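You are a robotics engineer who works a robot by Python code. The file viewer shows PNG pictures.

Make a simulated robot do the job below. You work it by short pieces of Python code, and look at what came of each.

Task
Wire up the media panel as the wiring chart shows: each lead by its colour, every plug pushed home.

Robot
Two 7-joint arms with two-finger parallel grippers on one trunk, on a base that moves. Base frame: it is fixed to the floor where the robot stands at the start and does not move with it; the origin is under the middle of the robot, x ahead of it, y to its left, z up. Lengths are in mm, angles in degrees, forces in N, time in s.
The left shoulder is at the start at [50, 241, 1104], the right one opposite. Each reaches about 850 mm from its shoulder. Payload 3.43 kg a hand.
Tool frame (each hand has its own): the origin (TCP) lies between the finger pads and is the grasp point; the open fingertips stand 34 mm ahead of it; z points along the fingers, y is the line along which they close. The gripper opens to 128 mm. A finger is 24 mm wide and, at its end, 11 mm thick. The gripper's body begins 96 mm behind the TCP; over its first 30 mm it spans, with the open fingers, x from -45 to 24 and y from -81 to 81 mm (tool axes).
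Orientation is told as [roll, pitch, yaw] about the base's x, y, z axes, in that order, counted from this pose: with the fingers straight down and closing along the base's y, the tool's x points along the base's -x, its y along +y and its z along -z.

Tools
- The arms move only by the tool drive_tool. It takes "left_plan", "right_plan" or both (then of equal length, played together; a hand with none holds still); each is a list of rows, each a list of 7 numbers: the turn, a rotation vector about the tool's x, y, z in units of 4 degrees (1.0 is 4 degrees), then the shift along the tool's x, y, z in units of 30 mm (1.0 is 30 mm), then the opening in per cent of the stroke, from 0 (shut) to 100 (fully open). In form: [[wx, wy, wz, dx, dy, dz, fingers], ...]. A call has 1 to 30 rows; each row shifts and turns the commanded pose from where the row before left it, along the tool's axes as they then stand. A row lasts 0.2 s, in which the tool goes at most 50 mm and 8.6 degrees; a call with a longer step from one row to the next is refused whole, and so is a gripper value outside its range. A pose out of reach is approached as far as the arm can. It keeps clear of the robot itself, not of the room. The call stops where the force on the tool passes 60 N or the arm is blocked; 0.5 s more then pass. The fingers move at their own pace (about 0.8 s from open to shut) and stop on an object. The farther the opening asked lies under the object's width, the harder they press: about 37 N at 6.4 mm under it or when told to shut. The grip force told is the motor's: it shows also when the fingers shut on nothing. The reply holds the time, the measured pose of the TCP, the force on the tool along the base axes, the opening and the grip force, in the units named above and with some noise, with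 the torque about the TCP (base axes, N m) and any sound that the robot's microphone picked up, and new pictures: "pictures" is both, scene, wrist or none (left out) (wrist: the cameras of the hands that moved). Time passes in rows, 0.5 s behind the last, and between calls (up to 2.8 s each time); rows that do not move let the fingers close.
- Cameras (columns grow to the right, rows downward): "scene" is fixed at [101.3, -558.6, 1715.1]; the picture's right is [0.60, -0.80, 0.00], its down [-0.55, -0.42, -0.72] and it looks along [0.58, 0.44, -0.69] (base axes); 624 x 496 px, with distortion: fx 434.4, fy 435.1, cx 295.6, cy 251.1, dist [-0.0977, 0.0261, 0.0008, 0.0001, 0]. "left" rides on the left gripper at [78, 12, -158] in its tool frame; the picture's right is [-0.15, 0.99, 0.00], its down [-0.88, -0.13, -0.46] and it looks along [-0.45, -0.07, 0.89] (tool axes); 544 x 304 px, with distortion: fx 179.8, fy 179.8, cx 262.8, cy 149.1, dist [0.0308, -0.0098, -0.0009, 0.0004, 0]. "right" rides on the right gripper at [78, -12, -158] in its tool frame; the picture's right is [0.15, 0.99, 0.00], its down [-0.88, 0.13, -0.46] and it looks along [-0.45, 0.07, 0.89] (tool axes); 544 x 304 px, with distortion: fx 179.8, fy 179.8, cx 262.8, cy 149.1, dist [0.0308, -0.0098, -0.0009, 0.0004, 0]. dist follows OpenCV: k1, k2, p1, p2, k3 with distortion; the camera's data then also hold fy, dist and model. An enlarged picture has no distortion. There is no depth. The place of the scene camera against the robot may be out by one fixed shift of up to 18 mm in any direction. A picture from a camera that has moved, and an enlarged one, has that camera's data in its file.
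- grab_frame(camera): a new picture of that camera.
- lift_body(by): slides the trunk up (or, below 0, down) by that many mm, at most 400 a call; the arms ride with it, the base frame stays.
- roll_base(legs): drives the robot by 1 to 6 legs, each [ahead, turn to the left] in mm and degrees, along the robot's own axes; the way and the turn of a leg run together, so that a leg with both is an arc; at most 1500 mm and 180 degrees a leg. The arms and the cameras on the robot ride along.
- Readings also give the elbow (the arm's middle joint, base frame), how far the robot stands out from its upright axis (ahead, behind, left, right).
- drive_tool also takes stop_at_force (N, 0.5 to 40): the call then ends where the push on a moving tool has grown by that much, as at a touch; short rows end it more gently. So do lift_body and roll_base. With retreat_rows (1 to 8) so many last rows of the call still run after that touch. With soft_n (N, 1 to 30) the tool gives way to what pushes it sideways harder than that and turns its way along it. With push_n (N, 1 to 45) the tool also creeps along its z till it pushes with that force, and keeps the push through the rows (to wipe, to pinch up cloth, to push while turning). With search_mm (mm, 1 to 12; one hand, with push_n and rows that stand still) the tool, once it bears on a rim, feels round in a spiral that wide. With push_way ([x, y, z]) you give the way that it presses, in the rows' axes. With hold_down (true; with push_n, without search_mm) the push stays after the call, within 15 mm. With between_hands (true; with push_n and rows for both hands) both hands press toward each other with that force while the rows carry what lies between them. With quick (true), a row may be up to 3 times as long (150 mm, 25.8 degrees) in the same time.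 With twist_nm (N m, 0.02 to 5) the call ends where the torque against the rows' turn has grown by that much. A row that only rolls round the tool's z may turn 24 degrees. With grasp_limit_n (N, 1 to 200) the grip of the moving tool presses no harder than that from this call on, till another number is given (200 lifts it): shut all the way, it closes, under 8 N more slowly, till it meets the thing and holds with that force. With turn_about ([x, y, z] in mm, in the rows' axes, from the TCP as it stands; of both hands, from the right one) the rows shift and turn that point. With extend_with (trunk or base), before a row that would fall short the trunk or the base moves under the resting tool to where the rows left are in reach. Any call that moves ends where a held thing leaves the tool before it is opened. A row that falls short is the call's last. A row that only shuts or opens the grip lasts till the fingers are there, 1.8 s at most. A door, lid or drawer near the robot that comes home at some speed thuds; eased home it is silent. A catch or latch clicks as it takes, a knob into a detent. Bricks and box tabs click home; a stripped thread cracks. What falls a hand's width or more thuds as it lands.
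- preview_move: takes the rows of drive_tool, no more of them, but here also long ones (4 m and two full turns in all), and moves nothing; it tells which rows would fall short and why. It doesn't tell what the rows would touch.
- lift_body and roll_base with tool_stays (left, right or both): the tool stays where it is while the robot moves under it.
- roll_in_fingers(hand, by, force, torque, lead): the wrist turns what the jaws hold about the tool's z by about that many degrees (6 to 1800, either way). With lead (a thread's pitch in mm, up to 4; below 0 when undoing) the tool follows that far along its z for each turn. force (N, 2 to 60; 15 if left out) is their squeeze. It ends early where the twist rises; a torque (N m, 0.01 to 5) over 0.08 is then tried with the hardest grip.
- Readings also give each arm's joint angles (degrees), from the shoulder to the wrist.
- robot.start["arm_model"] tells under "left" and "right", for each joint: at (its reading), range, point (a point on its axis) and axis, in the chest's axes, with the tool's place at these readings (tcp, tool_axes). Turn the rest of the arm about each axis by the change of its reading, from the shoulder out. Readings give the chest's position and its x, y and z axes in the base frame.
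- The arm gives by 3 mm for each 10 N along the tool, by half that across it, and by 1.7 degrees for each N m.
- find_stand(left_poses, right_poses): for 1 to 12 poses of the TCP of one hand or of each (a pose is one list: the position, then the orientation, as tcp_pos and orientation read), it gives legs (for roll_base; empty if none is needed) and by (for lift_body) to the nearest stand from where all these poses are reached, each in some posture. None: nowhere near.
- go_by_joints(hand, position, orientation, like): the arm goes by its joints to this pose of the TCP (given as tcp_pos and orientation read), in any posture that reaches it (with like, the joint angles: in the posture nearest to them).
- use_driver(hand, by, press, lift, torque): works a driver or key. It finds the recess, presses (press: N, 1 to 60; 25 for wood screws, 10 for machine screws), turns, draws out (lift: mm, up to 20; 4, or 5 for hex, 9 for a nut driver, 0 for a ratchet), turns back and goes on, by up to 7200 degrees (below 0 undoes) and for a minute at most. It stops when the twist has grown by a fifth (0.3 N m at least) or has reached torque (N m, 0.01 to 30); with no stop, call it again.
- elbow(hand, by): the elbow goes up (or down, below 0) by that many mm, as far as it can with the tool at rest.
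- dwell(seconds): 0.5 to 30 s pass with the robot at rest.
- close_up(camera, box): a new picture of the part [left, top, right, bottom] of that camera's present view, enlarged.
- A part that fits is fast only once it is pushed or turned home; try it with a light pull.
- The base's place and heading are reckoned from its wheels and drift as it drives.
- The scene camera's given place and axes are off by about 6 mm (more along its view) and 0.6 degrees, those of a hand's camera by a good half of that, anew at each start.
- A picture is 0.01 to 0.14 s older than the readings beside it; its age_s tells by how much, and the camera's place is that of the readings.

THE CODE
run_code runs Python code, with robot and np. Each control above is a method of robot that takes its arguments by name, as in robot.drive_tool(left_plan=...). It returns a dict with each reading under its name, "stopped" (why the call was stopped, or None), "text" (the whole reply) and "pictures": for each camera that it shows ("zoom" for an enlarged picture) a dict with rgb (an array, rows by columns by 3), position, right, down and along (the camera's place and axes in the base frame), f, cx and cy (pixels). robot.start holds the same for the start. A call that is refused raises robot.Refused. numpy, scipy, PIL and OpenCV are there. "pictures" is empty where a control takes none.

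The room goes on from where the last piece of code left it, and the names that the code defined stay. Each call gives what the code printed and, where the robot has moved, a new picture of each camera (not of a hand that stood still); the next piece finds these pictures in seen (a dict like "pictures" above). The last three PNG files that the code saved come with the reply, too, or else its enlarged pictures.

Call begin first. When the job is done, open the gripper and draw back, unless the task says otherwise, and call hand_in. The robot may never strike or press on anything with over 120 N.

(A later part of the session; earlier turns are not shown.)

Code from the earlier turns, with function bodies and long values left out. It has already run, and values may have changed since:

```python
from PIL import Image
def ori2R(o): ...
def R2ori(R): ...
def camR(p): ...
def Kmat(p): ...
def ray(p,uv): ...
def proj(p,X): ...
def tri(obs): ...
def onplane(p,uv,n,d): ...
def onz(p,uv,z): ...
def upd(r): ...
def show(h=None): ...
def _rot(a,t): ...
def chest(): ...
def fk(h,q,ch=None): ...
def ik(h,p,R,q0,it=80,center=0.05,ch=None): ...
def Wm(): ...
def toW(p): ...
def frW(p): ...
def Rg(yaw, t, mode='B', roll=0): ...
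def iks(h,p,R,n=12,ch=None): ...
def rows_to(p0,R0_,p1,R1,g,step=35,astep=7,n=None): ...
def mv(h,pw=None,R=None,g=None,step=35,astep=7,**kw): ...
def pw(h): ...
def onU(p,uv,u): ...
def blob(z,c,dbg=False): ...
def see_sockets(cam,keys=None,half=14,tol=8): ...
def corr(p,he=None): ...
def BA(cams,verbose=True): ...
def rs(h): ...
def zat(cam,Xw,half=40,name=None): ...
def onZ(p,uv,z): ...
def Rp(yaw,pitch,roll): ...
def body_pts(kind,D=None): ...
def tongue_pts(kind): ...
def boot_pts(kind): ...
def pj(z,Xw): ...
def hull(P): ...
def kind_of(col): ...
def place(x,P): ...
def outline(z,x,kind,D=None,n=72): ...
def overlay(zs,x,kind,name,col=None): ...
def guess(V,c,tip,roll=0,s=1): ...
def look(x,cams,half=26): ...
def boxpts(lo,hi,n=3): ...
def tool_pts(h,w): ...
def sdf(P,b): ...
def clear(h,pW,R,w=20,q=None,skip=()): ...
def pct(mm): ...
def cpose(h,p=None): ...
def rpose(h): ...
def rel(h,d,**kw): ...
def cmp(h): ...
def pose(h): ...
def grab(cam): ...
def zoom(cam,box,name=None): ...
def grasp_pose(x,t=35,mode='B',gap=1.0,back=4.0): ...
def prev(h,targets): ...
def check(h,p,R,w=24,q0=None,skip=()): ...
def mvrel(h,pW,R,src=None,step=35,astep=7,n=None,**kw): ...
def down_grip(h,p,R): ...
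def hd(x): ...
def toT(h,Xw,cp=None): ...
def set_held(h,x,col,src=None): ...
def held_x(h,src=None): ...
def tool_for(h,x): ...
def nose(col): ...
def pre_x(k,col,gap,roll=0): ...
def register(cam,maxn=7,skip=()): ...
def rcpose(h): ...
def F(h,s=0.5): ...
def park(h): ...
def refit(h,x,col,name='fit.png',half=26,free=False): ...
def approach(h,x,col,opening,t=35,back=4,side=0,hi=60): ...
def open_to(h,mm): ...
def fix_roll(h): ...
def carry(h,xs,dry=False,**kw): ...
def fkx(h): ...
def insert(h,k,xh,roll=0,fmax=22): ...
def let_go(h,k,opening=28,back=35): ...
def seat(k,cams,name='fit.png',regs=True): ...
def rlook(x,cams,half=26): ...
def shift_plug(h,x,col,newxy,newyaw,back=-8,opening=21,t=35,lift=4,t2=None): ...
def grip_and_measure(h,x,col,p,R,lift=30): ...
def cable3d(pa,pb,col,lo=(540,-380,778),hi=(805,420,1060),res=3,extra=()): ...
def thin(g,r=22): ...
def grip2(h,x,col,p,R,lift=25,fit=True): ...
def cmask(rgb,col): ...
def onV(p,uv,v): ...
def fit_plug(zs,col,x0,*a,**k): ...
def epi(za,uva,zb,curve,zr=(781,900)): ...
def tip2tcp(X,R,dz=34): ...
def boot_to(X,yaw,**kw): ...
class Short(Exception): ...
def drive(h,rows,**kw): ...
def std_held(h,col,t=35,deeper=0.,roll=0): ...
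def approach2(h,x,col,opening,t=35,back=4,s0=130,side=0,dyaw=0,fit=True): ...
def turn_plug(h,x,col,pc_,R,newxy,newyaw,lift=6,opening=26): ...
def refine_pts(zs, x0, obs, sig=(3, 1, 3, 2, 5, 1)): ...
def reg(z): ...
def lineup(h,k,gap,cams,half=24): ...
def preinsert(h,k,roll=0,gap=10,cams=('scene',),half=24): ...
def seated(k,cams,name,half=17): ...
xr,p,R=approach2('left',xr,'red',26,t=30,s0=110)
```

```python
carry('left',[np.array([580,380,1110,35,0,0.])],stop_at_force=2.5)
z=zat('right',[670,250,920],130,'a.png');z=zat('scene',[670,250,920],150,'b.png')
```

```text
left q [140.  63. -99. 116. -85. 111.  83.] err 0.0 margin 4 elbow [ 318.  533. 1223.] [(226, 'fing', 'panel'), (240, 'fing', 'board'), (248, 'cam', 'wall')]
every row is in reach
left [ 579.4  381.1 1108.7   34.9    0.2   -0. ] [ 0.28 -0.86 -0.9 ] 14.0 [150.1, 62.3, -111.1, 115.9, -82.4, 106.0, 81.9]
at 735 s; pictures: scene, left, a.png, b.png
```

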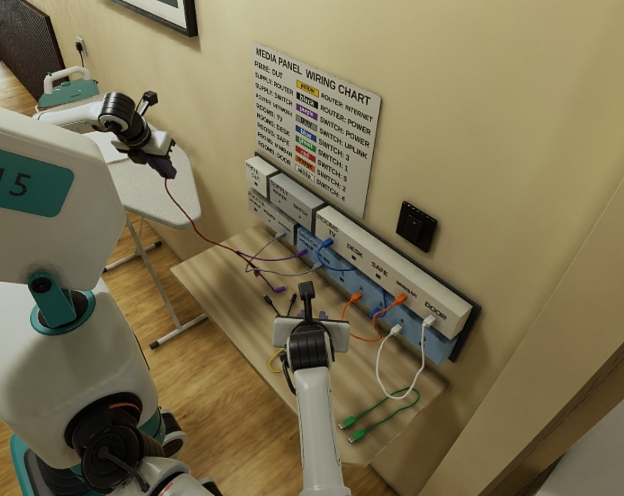

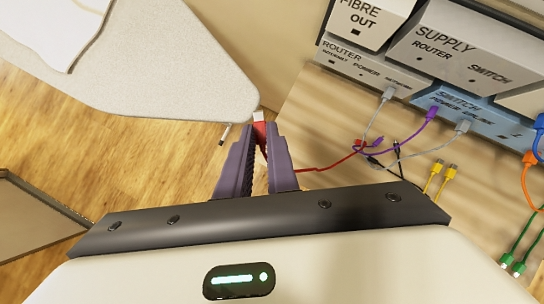

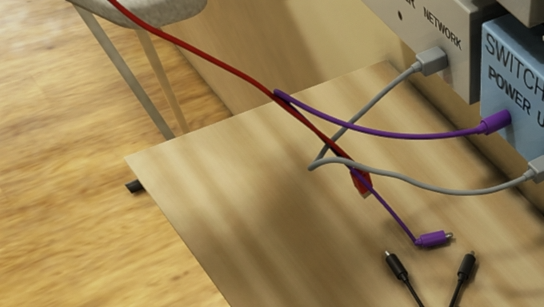

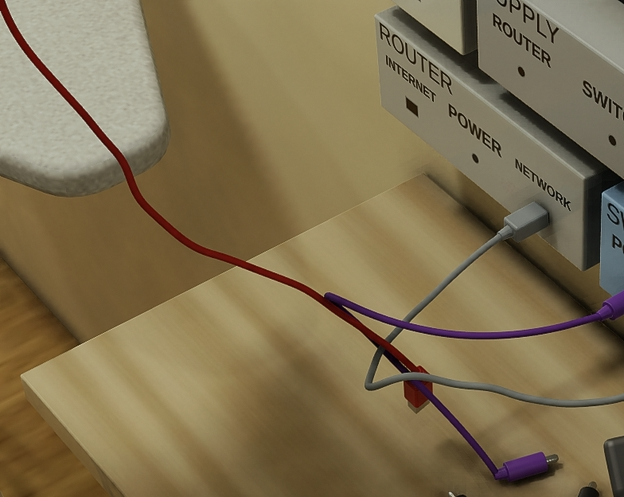

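```python
carry('left',[np.array([590,350,1200,10,0,0.])],dry=True)
carry('left',[np.array([600,380,1200,10,20,0.])],dry=True)
carry('left',[np.array([600,380,1220,0,30,0.])],dry=True)
```

```text
left q [145.  58. -93. 101. -77. 110.  53.] err 0.0 margin 5 elbow [ 317.  519. 1250.] [(252, 'cam', 'wall'), (256, 'fing', 'wall'), (266, 'fing', 'panel')]
every row is in reach
left q [134.  72. -77. 120. -94. 104.  54.] err 0.0 margin 11 elbow [ 294.  555. 1186.] [(255, 'fing', 'wall'), (263, 'fing', 'panel'), (305, 'body', 'wall')]
every row is in reach
left q [122.  81. -62. 125. -94.  94.  43.] err 0.0 margin 19 elbow [ 266.  571. 1146.] [(264, 'fing', 'wall'), (279, 'fing', 'panel'), (325, 'body', 'wall')]
every row is in reach
at 735 s; pictures: scene
```

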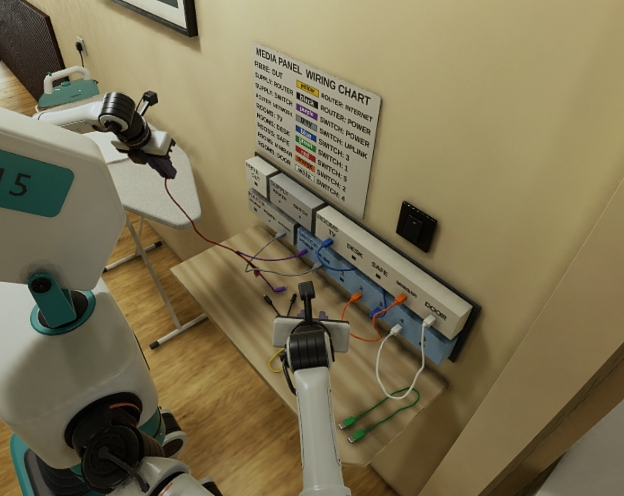

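```python
carry('left',[np.array([585,380,1190,10,20,0.])],stop_at_force=2.5)
z=zat('right',[670,250,920],140,'a.png');z=zat('scene',[670,250,920],160,'b.png')
```

```text
left q [133.  74. -75. 124. -92. 105.  55.] err 0.0 margin 10 elbow [ 286.  560. 1177.] [(270, 'fing', 'wall'), (271, 'fing', 'panel'), (308, 'fing', 'board')]
every row is in reach
left [ 586.9  380.1 1191.9   10.1   19.7   -0.2] [ 0.18 -0.37 -0.7 ] 14.0 [153.2, 74.3, -97.9, 122.7, -89.5, 99.5, 55.4]
at 739 s; pictures: scene, left, a.png, b.png
```

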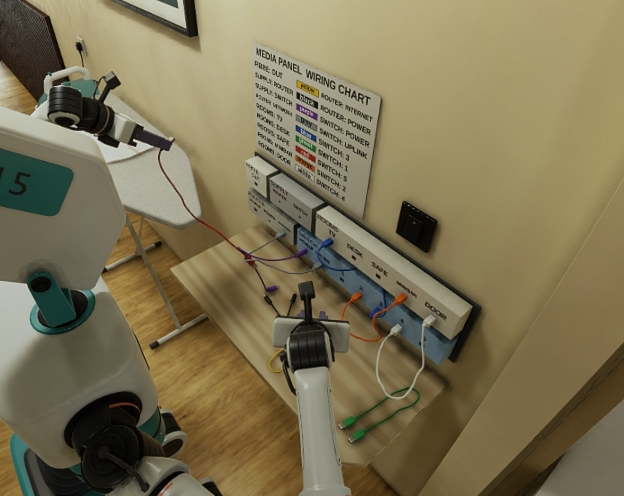

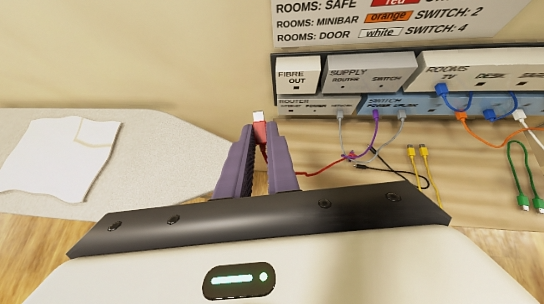

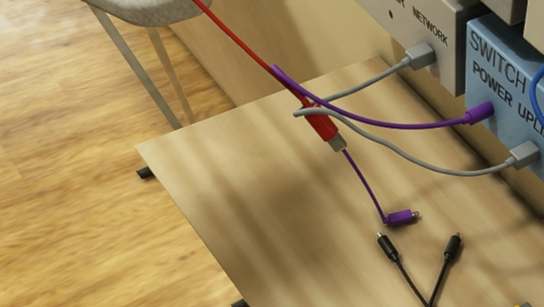

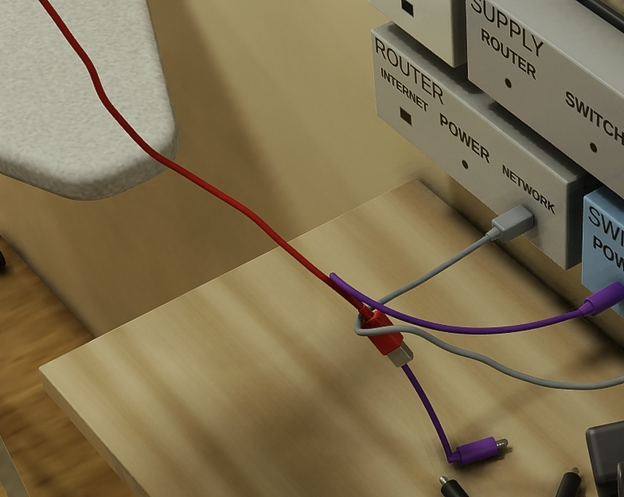

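```python
carry('left',[np.array([600,370,1255,5,30,0.])],stop_at_force=2.5)
z=zat('right',[670,250,950],120,'a.png');z=zat('scene',[670,250,950],130,'b.png')
```

```text
left q [133.  73. -70. 120. -96. 101.  49.] err 0.0 margin 14 elbow [ 291.  557. 1186.] [(262, 'fing', 'wall'), (297, 'fing', 'panel'), (322, 'body', 'wall')]
every row is in reach
left [ 599.6  368.3 1254.9    5.    30.1   -0.1] [ 0.21 -0.98 -1.2 ] 14.0 [151.4, 73.2, -90.3, 120.2, -92.9, 95.2, 50.0]
at 742 s; pictures: scene, left, a.png, b.png
```

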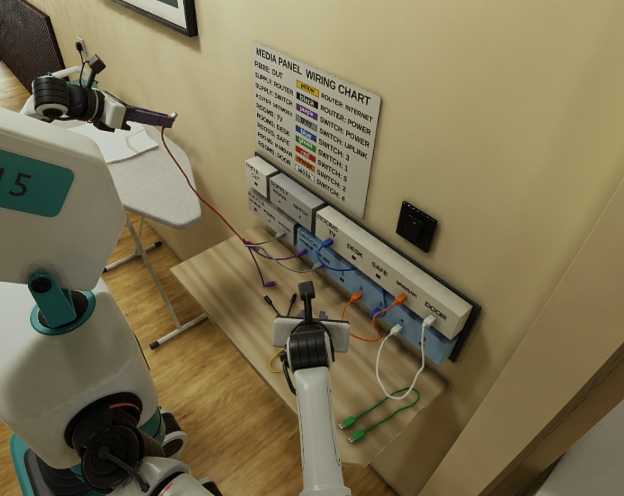

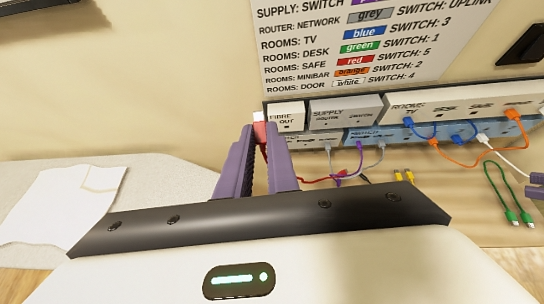

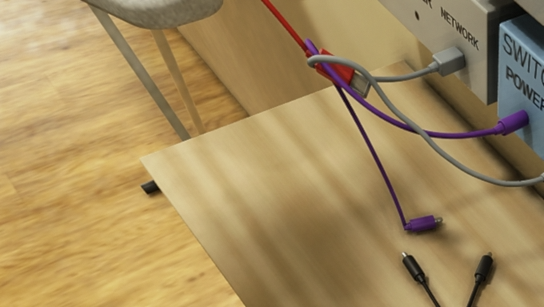

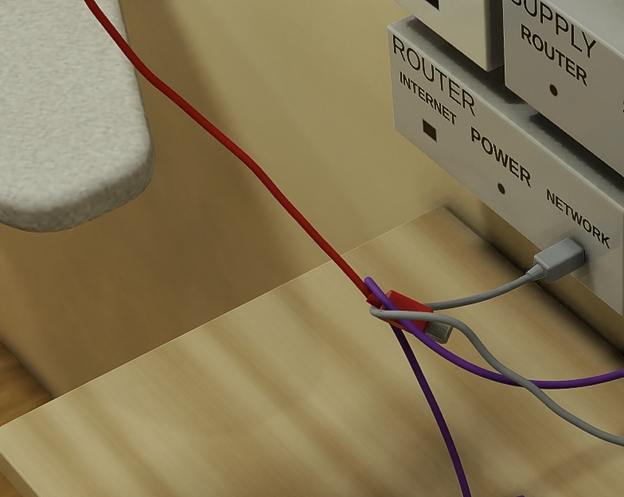

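```python
Vs=corr(grab('scene'));Vr=corr(grab('right'))
z1=zoom('scene',[232,232,264,257]);z1=corr(z1);Image.fromarray(z1['rgb']).save('a.png')
zr=zat('right',[670,250,950],120)
print(z['rgb'].shape)
X=tri([(z,(405,310)),(zr,(335,68))]);print(X)
```

```text
(497, 624, 3)
(array([709.51,  43.42, 940.3 ]), [0.05, 0.05])
at 742 s; pictures: a.png
```

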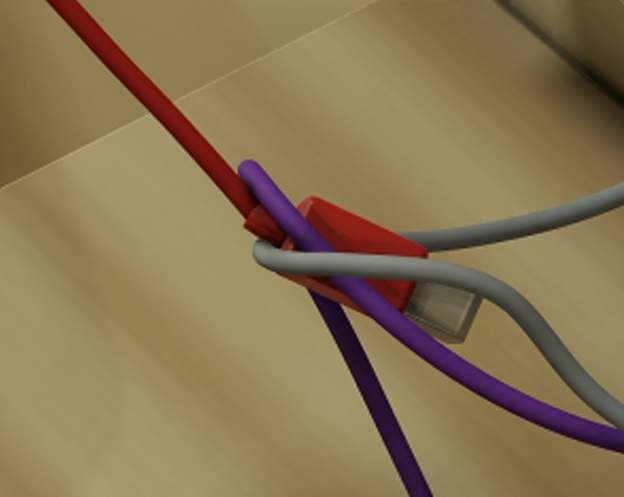

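```python
carry('left',[np.array([660,280,1265,0,30,0.]),np.array([760,150,1280,-10,30,0.])],stop_at_force=2.5)
z=zat('right',[700,170,900],120,'a.png');z=zat('scene',[700,170,900],130,'b.png')
```

```text
left q [134.  58. -79. 113. -99.  93.  55.] err 0.0 margin 22 elbow [ 342.  517. 1234.] [(204, 'fing', 'wall'), (261, 'fing', 'panel'), (265, 'body', 'wall')]
left q [ 129.   36.  -83.   91. -103.   79.   50.] err 0.0 margin 36 elbow [ 414.  428. 1271.] [(99, 'fing', 'wall'), (157, 'body', 'wall'), (190, 'cam', 'wall')]
every row is in reach
left [ 759.3  149.7 1279.    -9.7   30.    -0.2] [-0.2  -0.04 -0.2 ] 14.0 [135.2, 36.3, -92.3, 91.0, -97.8, 73.7, 51.0]
at 754 s; pictures: scene, left, a.png, b.png
```

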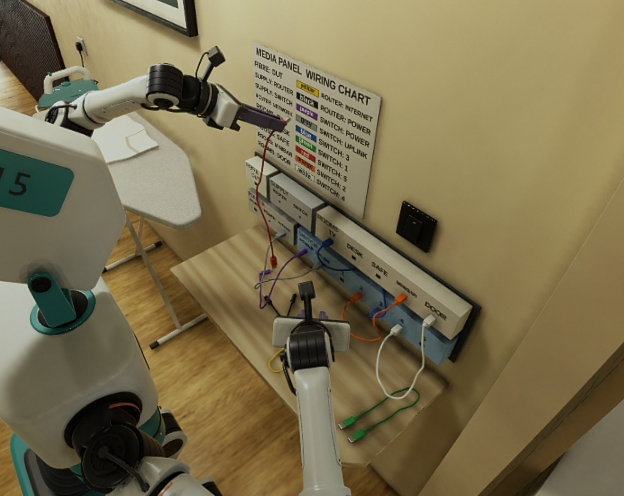

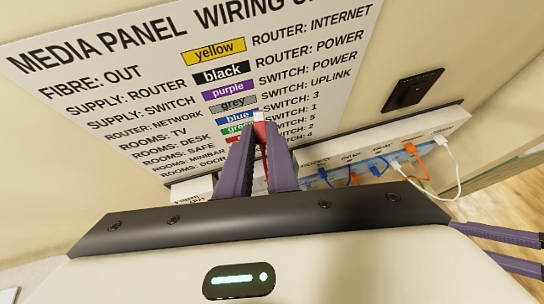

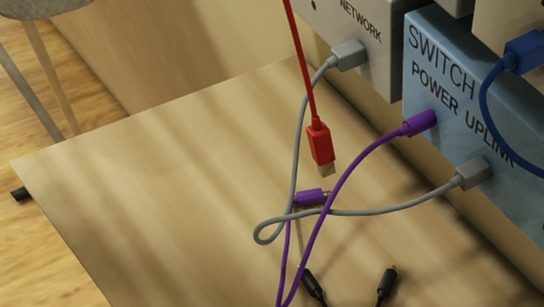

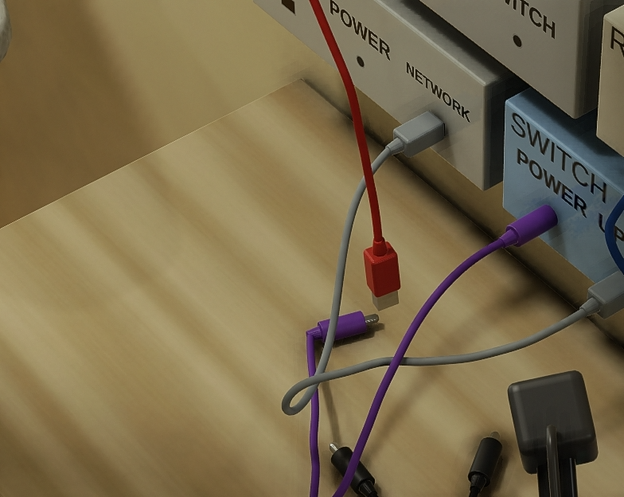

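```python
for x in [[797,-140,1005,0,0,0],[760,-140,1005,0,0,0],[720,-150,1250,-30,30,0],[720,-150,1170,-40,30,0],[680,-150,1100,-40,30,0],[640,-150,900,-40,10,0],[680,-150,790,-40,0,0]]:
    print(x);carry('left',[np.array(x,float)],dry=True)
```

```text
[797, -140, 1005, 0, 0, 0]
left q [106. -23. -90.   2. -98.  79.  35.] err 172.3 margin 0 elbow [ 466.  119. 1181.] [(15, 'fing', 'panel'), (46, 'fing', 'pl_MINI'), (51, 'cam', 'wall')]
left hand would fall short: row 3 (row 3: the arm would meet the robot's body; short by 61.0 mm and 5.0 degrees; no clear posture reaches the last pose from here; it does with the base 200.0 mm ahead and 0.0 to the left; it does with the tool turned by [-6.0, -29.0, 0.0] degrees about the base axes; with extend_with the robot looks for a place from which the rows are in reach)
[760, -140, 1005, 0, 0, 0]
left q [108. -23. -93.  30. -97.  83.  58.] err 38.4 margin 0 elbow [ 463.  120. 1191.] [(52, 'fing', 'panel'), (52, 'fing', 'pl_MINI'), (87, 'body', 'panel')]
left hand would fall short: row 3 (row 3: the arm would meet the robot's body; short by 41.0 mm and 3.0 degrees; no clear posture reaches the last pose from here; it does with the base 100.0 mm ahead and 0.0 to the left; it does with the tool turned by [-11.0, -8.0, -5.0] degrees about the base axes; with extend_with the robot looks for a place from which the rows are in reach)
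[720, -150, 1250, -30, 30, 0]
left q [ 127.    1.  -85.   72. -101.   66.   53.] err 0.0 margin 24 elbow [ 450.  246. 1294.] [(129, 'fing', 'wall'), (175, 'body', 'wall'), (204, 'fing', 'panel')]
every row is in reach
[720, -150, 1170, -40, 30, 0]
left q [ 117.    9.  -86.   86. -107.   56.   51.] err 0.0 margin 32 elbow [ 480.  290. 1247.] [(124, 'fing', 'wall'), (135, 'fing', 'panel'), (153, 'body', 'wall')]
every row is in reach
[680, -150, 1100, -40, 30, 0]
left q [ 113.   12.  -90.  101. -120.   57.   67.] err 0.0 margin 35 elbow [ 489.  302. 1226.] [(134, 'fing', 'panel'), (164, 'fing', 'wall'), (165, 'fing', 'pl_MINI')]
every row is in reach
[640, -150, 900, -40, 10, 0]
left q [  99.    4.  -98.   98. -119.   61.   66.] err 0.0 margin 27 elbow [ 512.  260. 1149.] [(126, 'fing', 'pl_S2'), (128, 'fing', 'pl_S3'), (131, 'fing', 'table')]
every row is in reach
[680, -150, 790, -40, 0, 0]
left q [  85.   -2.  -99.   76. -115.   59.   48.] err 0.0 margin 21 elbow [ 511.  227. 1075.] [(25, 'fing', 'table'), (82, 'body', 'pl_S2'), (87, 'body', 'table')]
every row is in reach
at 756 s; pictures: scene
```

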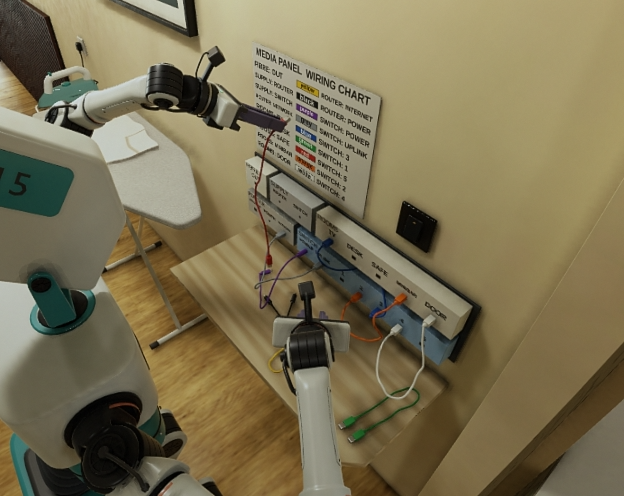

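```python
check('right',[540,-370,980],Rg(50,45,'B'),28)
mv('right',[540,-370,980],Rg(50,45,'B'))
carry('left',[np.array([740,150,1320,-10,30,0.]),np.array([680,120,1320,-10,30,0.]),np.array([690,-160,1300,-25,30,0.]),np.array([690,-170,1230,-25,30,0.])],step=12)
robot.dwell(seconds=2)
z=zat('scene',[660,-170,850],130,'b.png')
```

```text
right q [ 80. 102. -73. 111. -54.  63. -49.] err 0.0 margin 33 elbow [ 134. -519. 1118.] [(166, 'body', 'post'), (175, 'body', 'cab'), (182, 'fing', 'post')]
left q [133.  34. -82.  86. -99.  83.  47.] err 0.0 margin 32 elbow [ 403.  419. 1290.] [(119, 'fing', 'wall'), (177, 'body', 'wall'), (210, 'cam', 'wall')]
left q [138.  33. -81.  95. -96.  87.  56.] err 0.0 margin 28 elbow [ 389.  416. 1307.] [(179, 'fing', 'wall'), (237, 'body', 'wall'), (270, 'cam', 'wall')]
left q [135.  -6. -83.  63. -97.  73.  54.] err 0.0 margin 17 elbow [ 418.  212. 1322.] [(161, 'fing', 'wall'), (212, 'body', 'wall'), (248, 'cam', 'wall')]
left q [ 130.   -4.  -87.   75. -104.   70.   65.] err 0.0 margin 19 elbow [ 438.  221. 1304.] [(161, 'fing', 'wall'), (206, 'fing', 'panel'), (212, 'body', 'wall')]
every row is in reach
left [ 690.2 -168.9 1229.9  -25.2   29.8    0. ] [ 0.88  0.19 -0.4 ] 14.0 [133.6, -3.4, -91.2, 75.0, -99.2, 66.6, 65.5]
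at 771 s; pictures: scene, right, left, b.png
```

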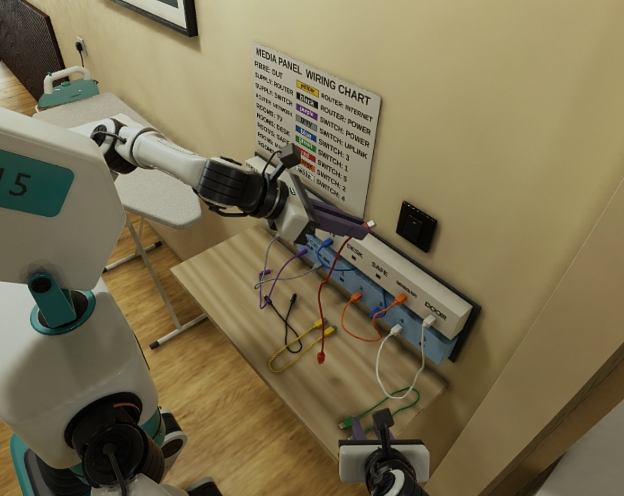

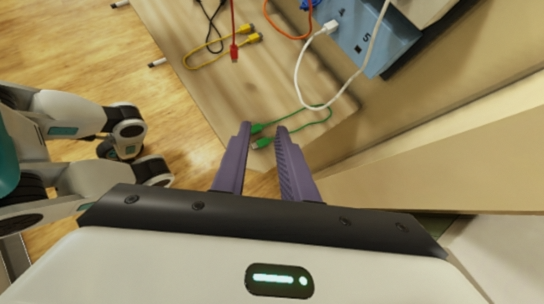

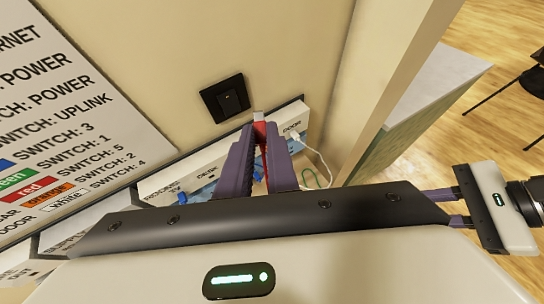

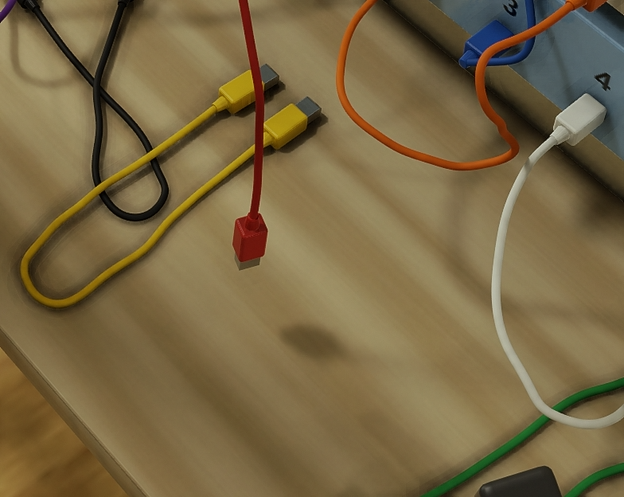

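```python
Vr=corr(grab('right'));z=zat('scene',[660,-170,850],130)
X,e=tri([(z,(250,240)),(Vr,(234,52))]);c=toW(X);print(c,e)
zs=look(np.r_[c,0,0,0],['scene','right'],30)
best=[]
for yaw in (0,45,90,135):
    y=fit_plug(zs,'red',np.r_[c,yaw,-88,0],table=False,name='f%d.png'%(yaw//45%3));best.append(y)
    print(Rp(*y[3:6]).round(2).T)
```

```text
[ 635.64 -150.07  855.39] [0.88, 0.88]
red x [ 638.2 -147.7  852.8   -5.3  -91.5    7.6] low 840.0 med 0.18 inl 0.73 
[[-0.03  0.   -1.  ]
 [ 0.22  0.97 -0.  ]
 [ 0.97 -0.22 -0.03]]
red x [ 637.8 -148.1  851.6   57.4  -88.3   -5.3] low 838.9 med 0.15 inl 0.88 
[[ 0.02  0.03 -1.  ]
 [-0.89  0.46 -0.  ]
 [ 0.46  0.89  0.03]]
red x [ 637.8 -148.1  851.7   59.9  -88.5   -2.7] low 838.9 med 0.15 inl 0.88 
[[ 0.01  0.02 -1.  ]
 [-0.89  0.46 -0.  ]
 [ 0.46  0.89  0.03]]
red x [ 635.8 -152.5  858.    51.7  -82.4  -85.1] low 844.7 med 0.39 inl 0.55 
[[ 0.08  0.1  -0.99]
 [-0.68 -0.72 -0.13]
 [-0.73  0.68  0.01]]
at 771 s; pictures: f1.png, f2.png, f0.png
```

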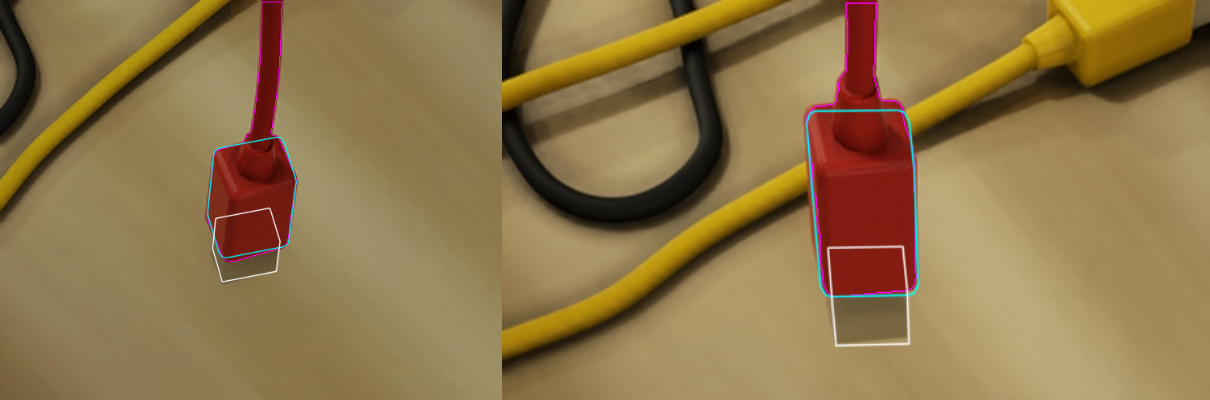

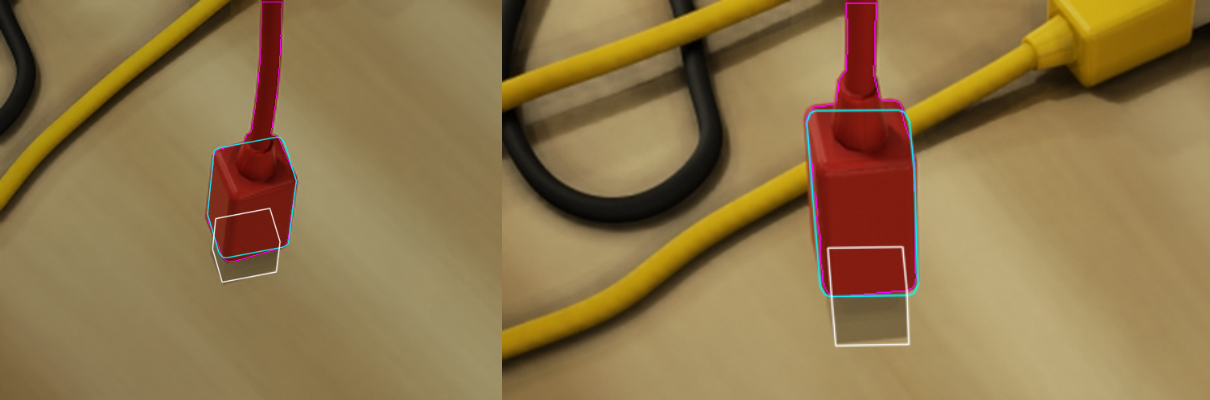

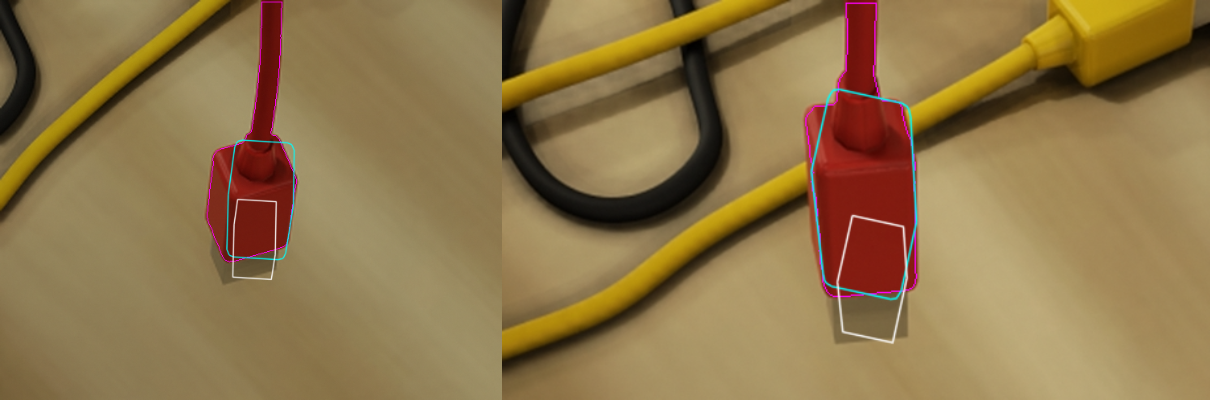

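```python
P=[np.array([690,-190,1230,-45,30,0.]),np.array([690,-190,1182,-45,30,0.]),np.array([670,-208,1165,-45,30,0.]),np.array([650,-222,1135,-45,30,0.])]
carry('left',P,dry=True)
carry('left',P[:1],step=8,astep=3);robot.dwell(seconds=2)
Vr=corr(grab('right'));zs=look(np.r_[650,-150,852,0,0,0],['scene','right'],45)
y=fit_plug(zs,'red',np.r_[650,-150,852,40,-88,0],table=False,name='a.png');print(Rp(*y[3:6]).round(2).T)
```

```text
left q [122.   3. -82.  76. -97.  58.  42.] err 0.0 margin 26 elbow [ 465.  256. 1273.] [(151, 'fing', 'wall'), (172, 'body', 'wall'), (198, 'fing', 'panel')]
left q [ 119.    5.  -85.   83. -104.   55.   48.] err 0.0 margin 28 elbow [ 477.  266. 1254.] [(151, 'fing', 'wall'), (163, 'fing', 'panel'), (172, 'body', 'wall')]
left q [ 119.    3.  -86.   86. -107.   55.   55.] err 0.0 margin 26 elbow [ 476.  254. 1256.] [(169, 'fing', 'panel'), (171, 'fing', 'wall'), (192, 'body', 'wall')]
left q [ 118.    1.  -88.   90. -112.   55.   62.] err 0.0 margin 24 elbow [ 478.  244. 1251.] [(173, 'fing', 'panel'), (180, 'fing', 'pl_MINI'), (191, 'fing', 'wall')]
every row is in reach
left q [122.   3. -82.  76. -97.  58.  42.] err 0.0 margin 26 elbow [ 465.  256. 1273.] [(151, 'fing', 'wall'), (172, 'body', 'wall'), (198, 'fing', 'panel')]
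every row is in reach
left [ 689.7 -190.4 1230.8  -44.9   30.     0.2] [ 0.37  0.18 -1.  ] 14.0 [126.0, 3.0, -86.4, 75.1, -92.5, 54.7, 41.9]
red x [ 644.1 -156.3  852.4   51.8  -87.4   -9.5] low 839.6 med 0.18 inl 0.8 
[[ 0.03  0.04 -1.  ]
 [-0.88  0.48 -0.01]
 [ 0.48  0.88  0.04]]
at 775 s; pictures: scene, left, a.png
```

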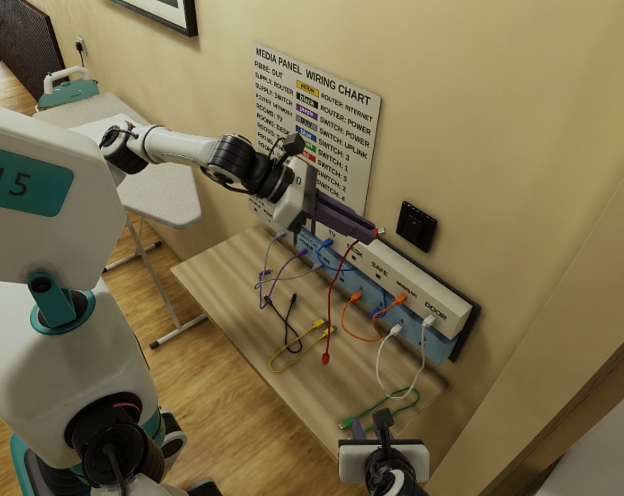

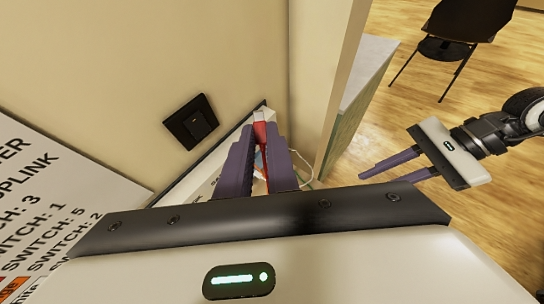

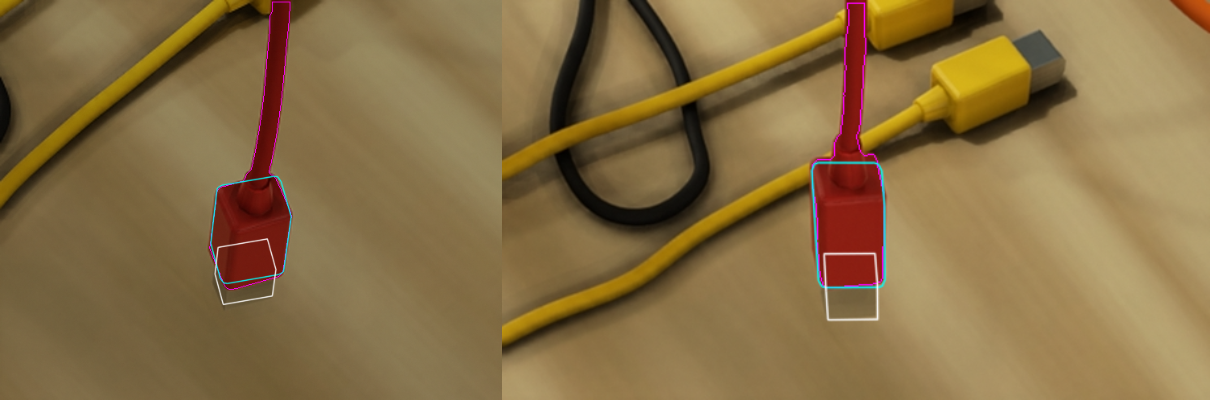

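```python
d=np.array([-.48,-.88,0]);b=np.array([695,-178,1230.])
P=[np.r_[b,-45,30,0],np.r_[b+[0,0,-48],-45,30,0],np.r_[b+[0,0,-53]+d*18,-45,30,0],np.r_[b+[0,0,-68]+d*36,-45,30,0],np.r_[b+[0,0,-100]+d*50,-45,30,0]]
carry('left',P,step=6,astep=3)
zs=look(np.r_[640,-165,786,0,0,0],['scene','right'],45)
y=fit_plug(zs,'red',np.r_[638,-165,786,61,0,0],name='a.png')
```

```text
left q [122.   5. -81.  77. -97.  58.  41.] err 0.0 margin 28 elbow [ 467.  266. 1270.] [(146, 'fing', 'wall'), (167, 'body', 'wall'), (195, 'fing', 'panel')]
left q [ 118.    7.  -84.   84. -103.   55.   47.] err 0.0 margin 30 elbow [ 478.  277. 1250.] [(146, 'fing', 'wall'), (159, 'fing', 'panel'), (167, 'body', 'wall')]
left q [ 119.    5.  -85.   83. -104.   55.   50.] err 0.0 margin 28 elbow [ 477.  264. 1253.] [(155, 'fing', 'wall'), (162, 'fing', 'panel'), (175, 'body', 'wall')]
left q [ 118.    2.  -86.   84. -107.   54.   53.] err 0.0 margin 25 elbow [ 477.  252. 1251.] [(160, 'fing', 'panel'), (164, 'fing', 'wall'), (184, 'body', 'wall')]
left q [ 116.    1.  -89.   86. -112.   53.   59.] err 0.0 margin 24 elbow [ 482.  243. 1241.] [(151, 'fing', 'panel'), (162, 'fing', 'pl_MINI'), (170, 'fing', 'wall')]
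every row is in reach
left [ 670.8 -221.7 1129.7  -45.5   30.     0.2] [0.47 0.2  0.2 ] 14.0 [121.3, 0.8, -93.8, 86.3, -107.5, 48.5, 60.2]
red x [ 633.1 -172.8  782.7   58.     2.9   -0.2] low 776.1 med 0.08 inl 0.9
at 783 s; pictures: scene, left, a.png
```

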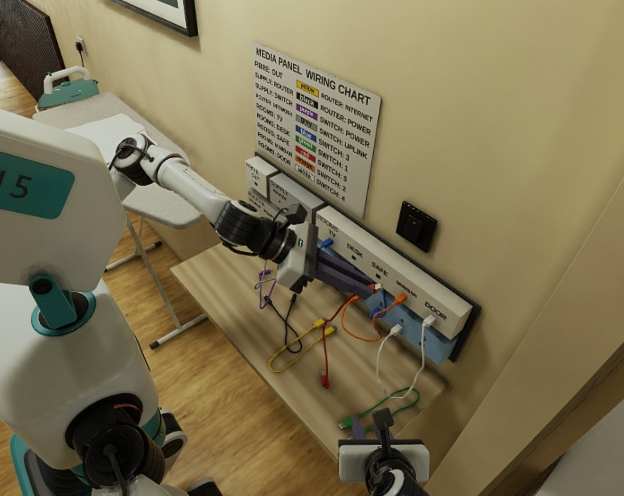

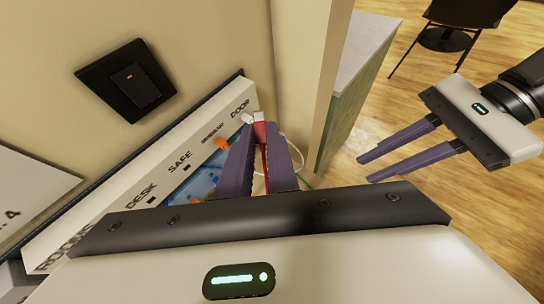

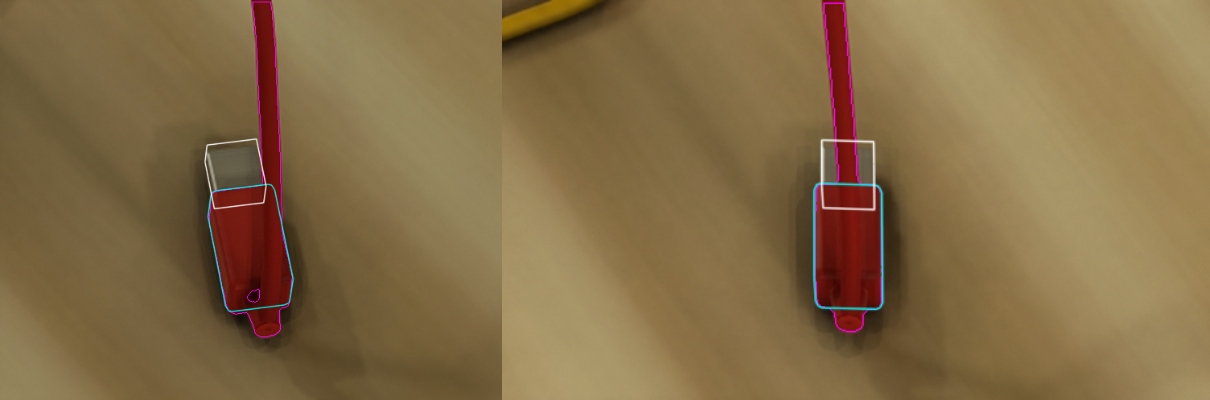

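```python
P=[np.array(a,float) for a in [[630,-235,1080,-45,30,0],[590,-200,990,-40,20,0],[590,-120,930,-35,10,0],[610,-50,900,-30,0,0]]]
carry('left',P,dry=True)
carry('left',P,step=12,astep=4)
zs=look(np.r_[640,-165,786,0,0,0],['scene','right'],45)
y=fit_plug(zs,'red',y,name='a.png')
```

```text
left q [ 115.   -1.  -92.   95. -121.   55.   72.] err 0.0 margin 22 elbow [ 485.  231. 1230.] [(163, 'fing', 'pl_MINI'), (175, 'fing', 'panel'), (184, 'fing', 'pl_DOOR')]
left q [ 112.   -3.  -95.  103. -120.   64.   82.] err 0.0 margin 20 elbow [ 491.  225. 1213.] [(181, 'fing', 'pl_MINI'), (205, 'fing', 'pl_S3'), (210, 'fing', 'pl_S4')]
left q [ 107.    6.  -97.  111. -116.   68.   81.] err 0.0 margin 29 elbow [ 503.  272. 1191.] [(161, 'fing', 'table'), (181, 'fing', 'pl_S2'), (191, 'fing', 'pl_S3')]
left q [ 105.   14.  -98.  110. -106.   71.   72.] err 0.0 margin 34 elbow [ 503.  316. 1174.] [(135, 'fing', 'table'), (163, 'body', 'pl_TV'), (165, 'fing', 'pl_UP')]
every row is in reach
left q [ 115.   -1.  -92.   95. -121.   55.   72.] err 0.0 margin 22 elbow [ 485.  231. 1230.] [(163, 'fing', 'pl_MINI'), (175, 'fing', 'panel'), (184, 'fing', 'pl_DOOR')]
left q [ 112.   -3.  -95.  103. -120.   64.   82.] err 0.0 margin 20 elbow [ 491.  225. 1213.] [(181, 'fing', 'pl_MINI'), (205, 'fing', 'pl_S3'), (210, 'fing', 'pl_S4')]
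left q [ 107.    6.  -97.  111. -116.   68.   81.] err 0.0 margin 29 elbow [ 503.  272. 1191.] [(161, 'fing', 'table'), (181, 'fing', 'pl_S2'), (191, 'fing', 'pl_S3')]
left q [ 105.   14.  -98.  110. -106.   71.   72.] err 0.0 margin 34 elbow [ 503.  316. 1174.] [(135, 'fing', 'table'), (163, 'body', 'pl_TV'), (165, 'fing', 'pl_UP')]
every row is in reach
left [611.2 -49.4 899.  -30.1  -0.1   0.1] [-0.96 -0.31  0.2 ] 14.0 [113.5, 12.6, -106.3, 109.4, -101.0, 61.7, 74.0]
red x [ 629.5 -171.6  782.8   46.2    7.6   -0.9] low 775.2 med 0.15 inl 0.95
at 790 s; pictures: scene, left, a.png
```

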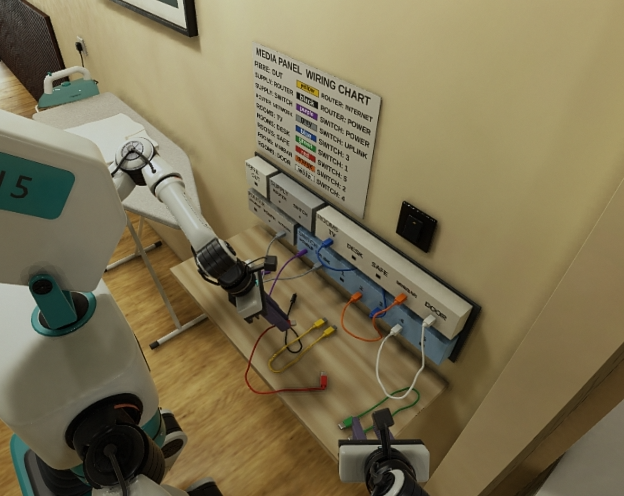

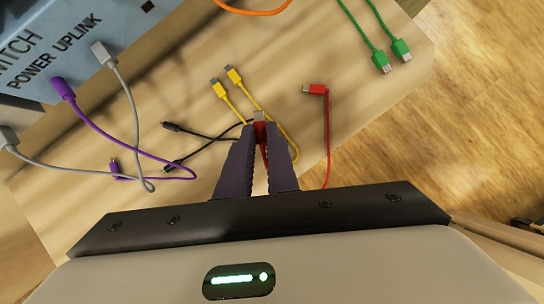

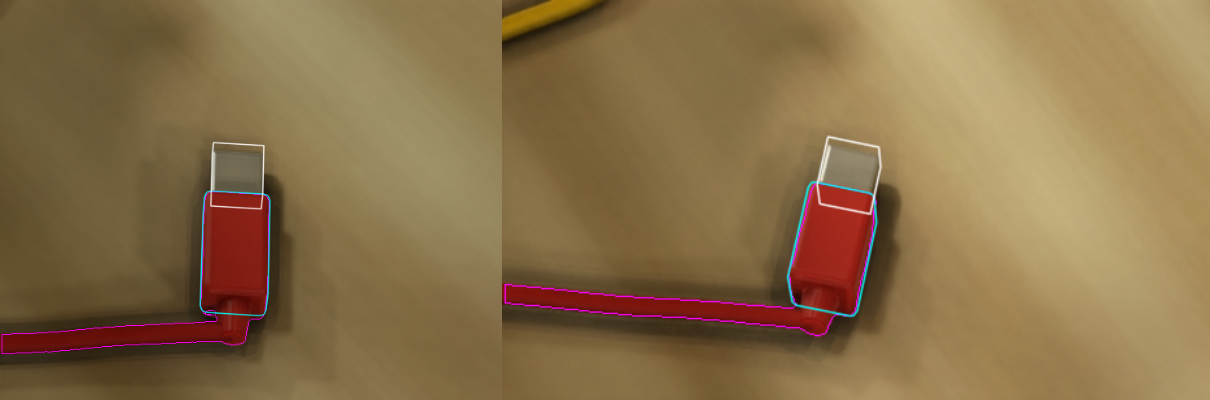

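```python
y=fit_plug(look(y,['right']),'red',np.r_[y[:2],786.3,y[3],0,0],name='a.png');y[4:]=0
y,p,R=approach2('right',y,'red',28,t=35,s0=120)
print(pw('left'),pw('right'))
```

```text
red x [ 628.1 -174.2  786.8   46.4    1.7    3.1] low 780.1 med 0.09 inl 1.0 
right q [  66.   67.  -79.  117. -105.   49.    2.] err 0.0 margin 27 elbow [ 306. -495. 1045.] [(21, 'fing', 'table'), (78, 'body', 'table'), (130, 'body', 'pl_S4')]
red x [ 628.3 -173.9  786.8   45.8   -0.    -0.5] low 780.7 med 0.07 inl 0.97 
red x [ 629.1 -173.6  786.8   45.8   -0.    -1.4] low 780.6 med 0.05 inl 0.97 
to go [-1.1  0.  28.5] w 27.3 [82.7, 70.5, -96.3, 119.9, -100.6, 45.0, 3.3] [ 0.32 -0.55 -0.4 ]
[594.88 -40.88 930.03] [ 603.14 -199.18  839.14]
at 794 s; pictures: scene, right, a.png, fit.png
```

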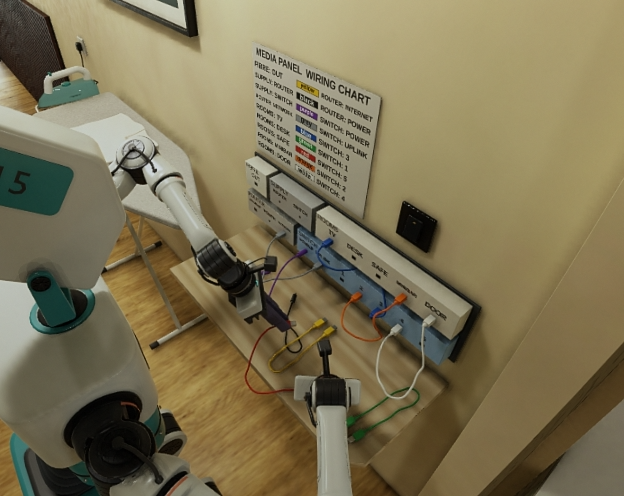

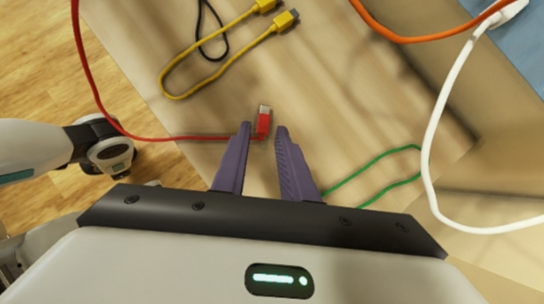

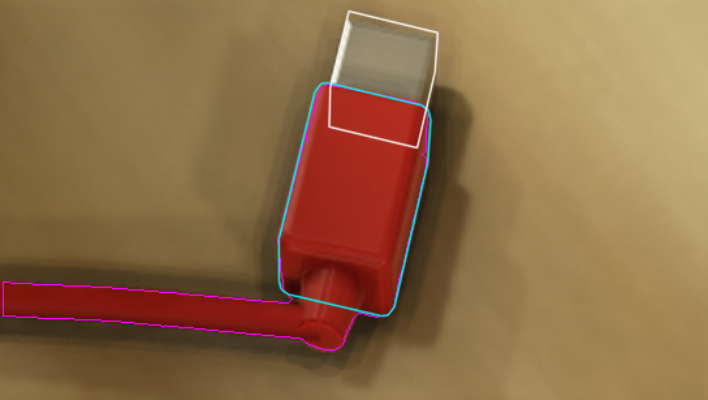

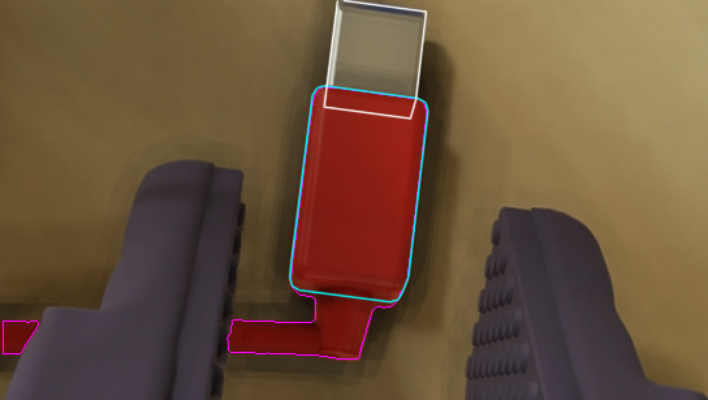

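```python
xx=grip2('right',y,'red',p,R,lift=25)
z=zat('left',held_x('right')[:3],40,'a.png')
```

```text
STOP stopped in row 8 (right hand): the force on the tool changed by as much as was asked; the commanded pose now lies on the row's line, as far along as the tool got
touch at [-2.    0.24 -0.98] [-0.3, 0.4, 0.0]
grip 13.9 37.2 [-0.4, 0.1, 0.9]
red x [ 627.6 -172.9  788.    44.4   -0.    -0. ] low 782.0 med 0.1 inl 0.88 
in hand [ 0.75 -0.41 35.78] axis [0.82 0.03 0.57]
at 800 s; pictures: scene, right, held.png, a.png
```

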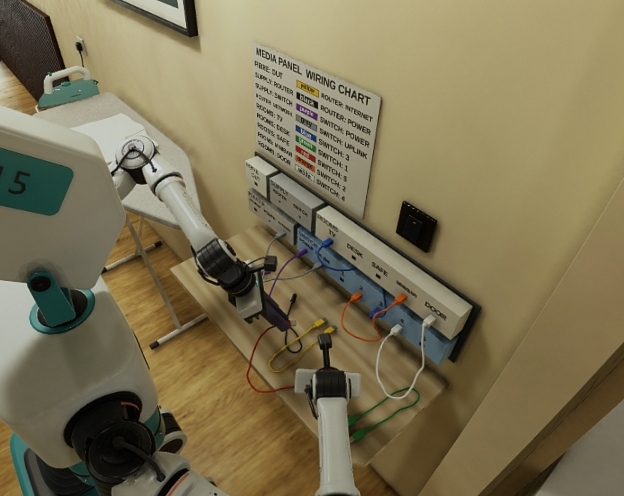

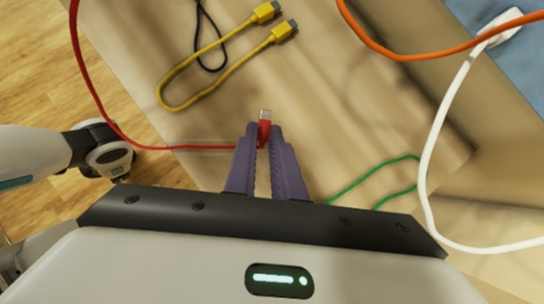

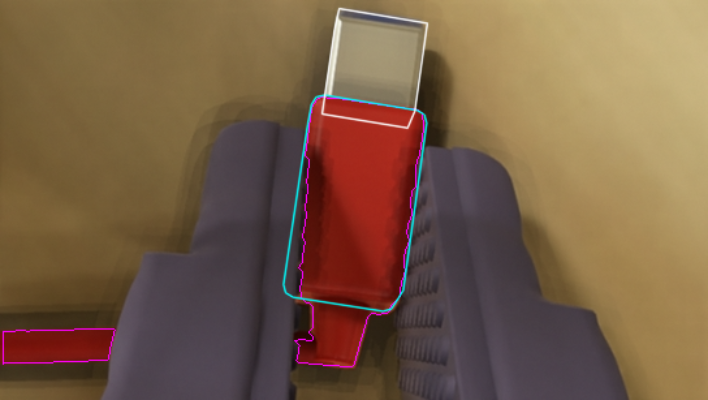

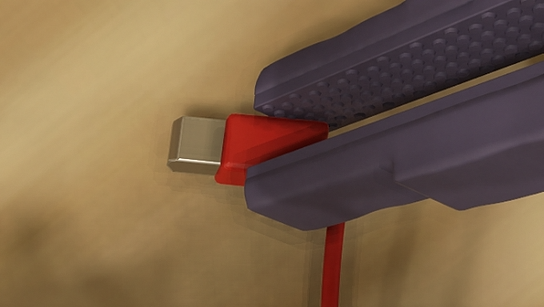

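```python
carry('right',[np.array([625,-190,860,35,0,0.]),np.array([620,-260,905,0,0,0.])],step=12,astep=5)
carry('left',[np.array([640,-95,900,-40,0,0.])],step=12)
z1=zat('scene',[740,-270,900],110,'a.png');z2=zat('left',[740,-270,900],110,'b.png')
print(pw('left'),pw('right'))
```

```text
right q [  75.   71.  -77.  124. -105.   58.   17.] err 0.0 margin 20 elbow [ 295. -503. 1078.] [(94, 'fing', 'table'), (139, 'fing', 'pl_S4'), (145, 'fing', 'pl_S3')]
right q [  83.   72.  -78.  132. -117.   76.   58.] err 0.0 margin 12 elbow [ 288. -506. 1097.] [(139, 'fing', 'table'), (162, 'fing', 'pl_S4'), (172, 'fing', 'pl_DOOR')]
every row is in reach
right [ 619.7 -258.9  906.7   -0.1   -0.     0.2] [-0.04 -0.31 -0.2 ] 13.9 [90.6, 72.9, -86.6, 132.9, -116.9, 74.0, 60.3]
left q [ 100.   10.  -96.   98. -105.   66.   55.] err 0.0 margin 33 elbow [ 512.  291. 1161.] [(117, 'body', 'pl_TV'), (122, 'fing', 'pl_S2'), (135, 'fing', 'table')]
every row is in reach
left [638.2 -95.1 901.6 -39.9   0.3   0.2] [-0.36 -0.69  0.5 ] 14.0 [109.3, 8.1, -105.0, 97.6, -97.9, 57.3, 57.0]
[624.6  -83.6  931.68] [ 597.95 -259.55  935.47]
at 805 s; pictures: scene, right, left, a.png, b.png
```

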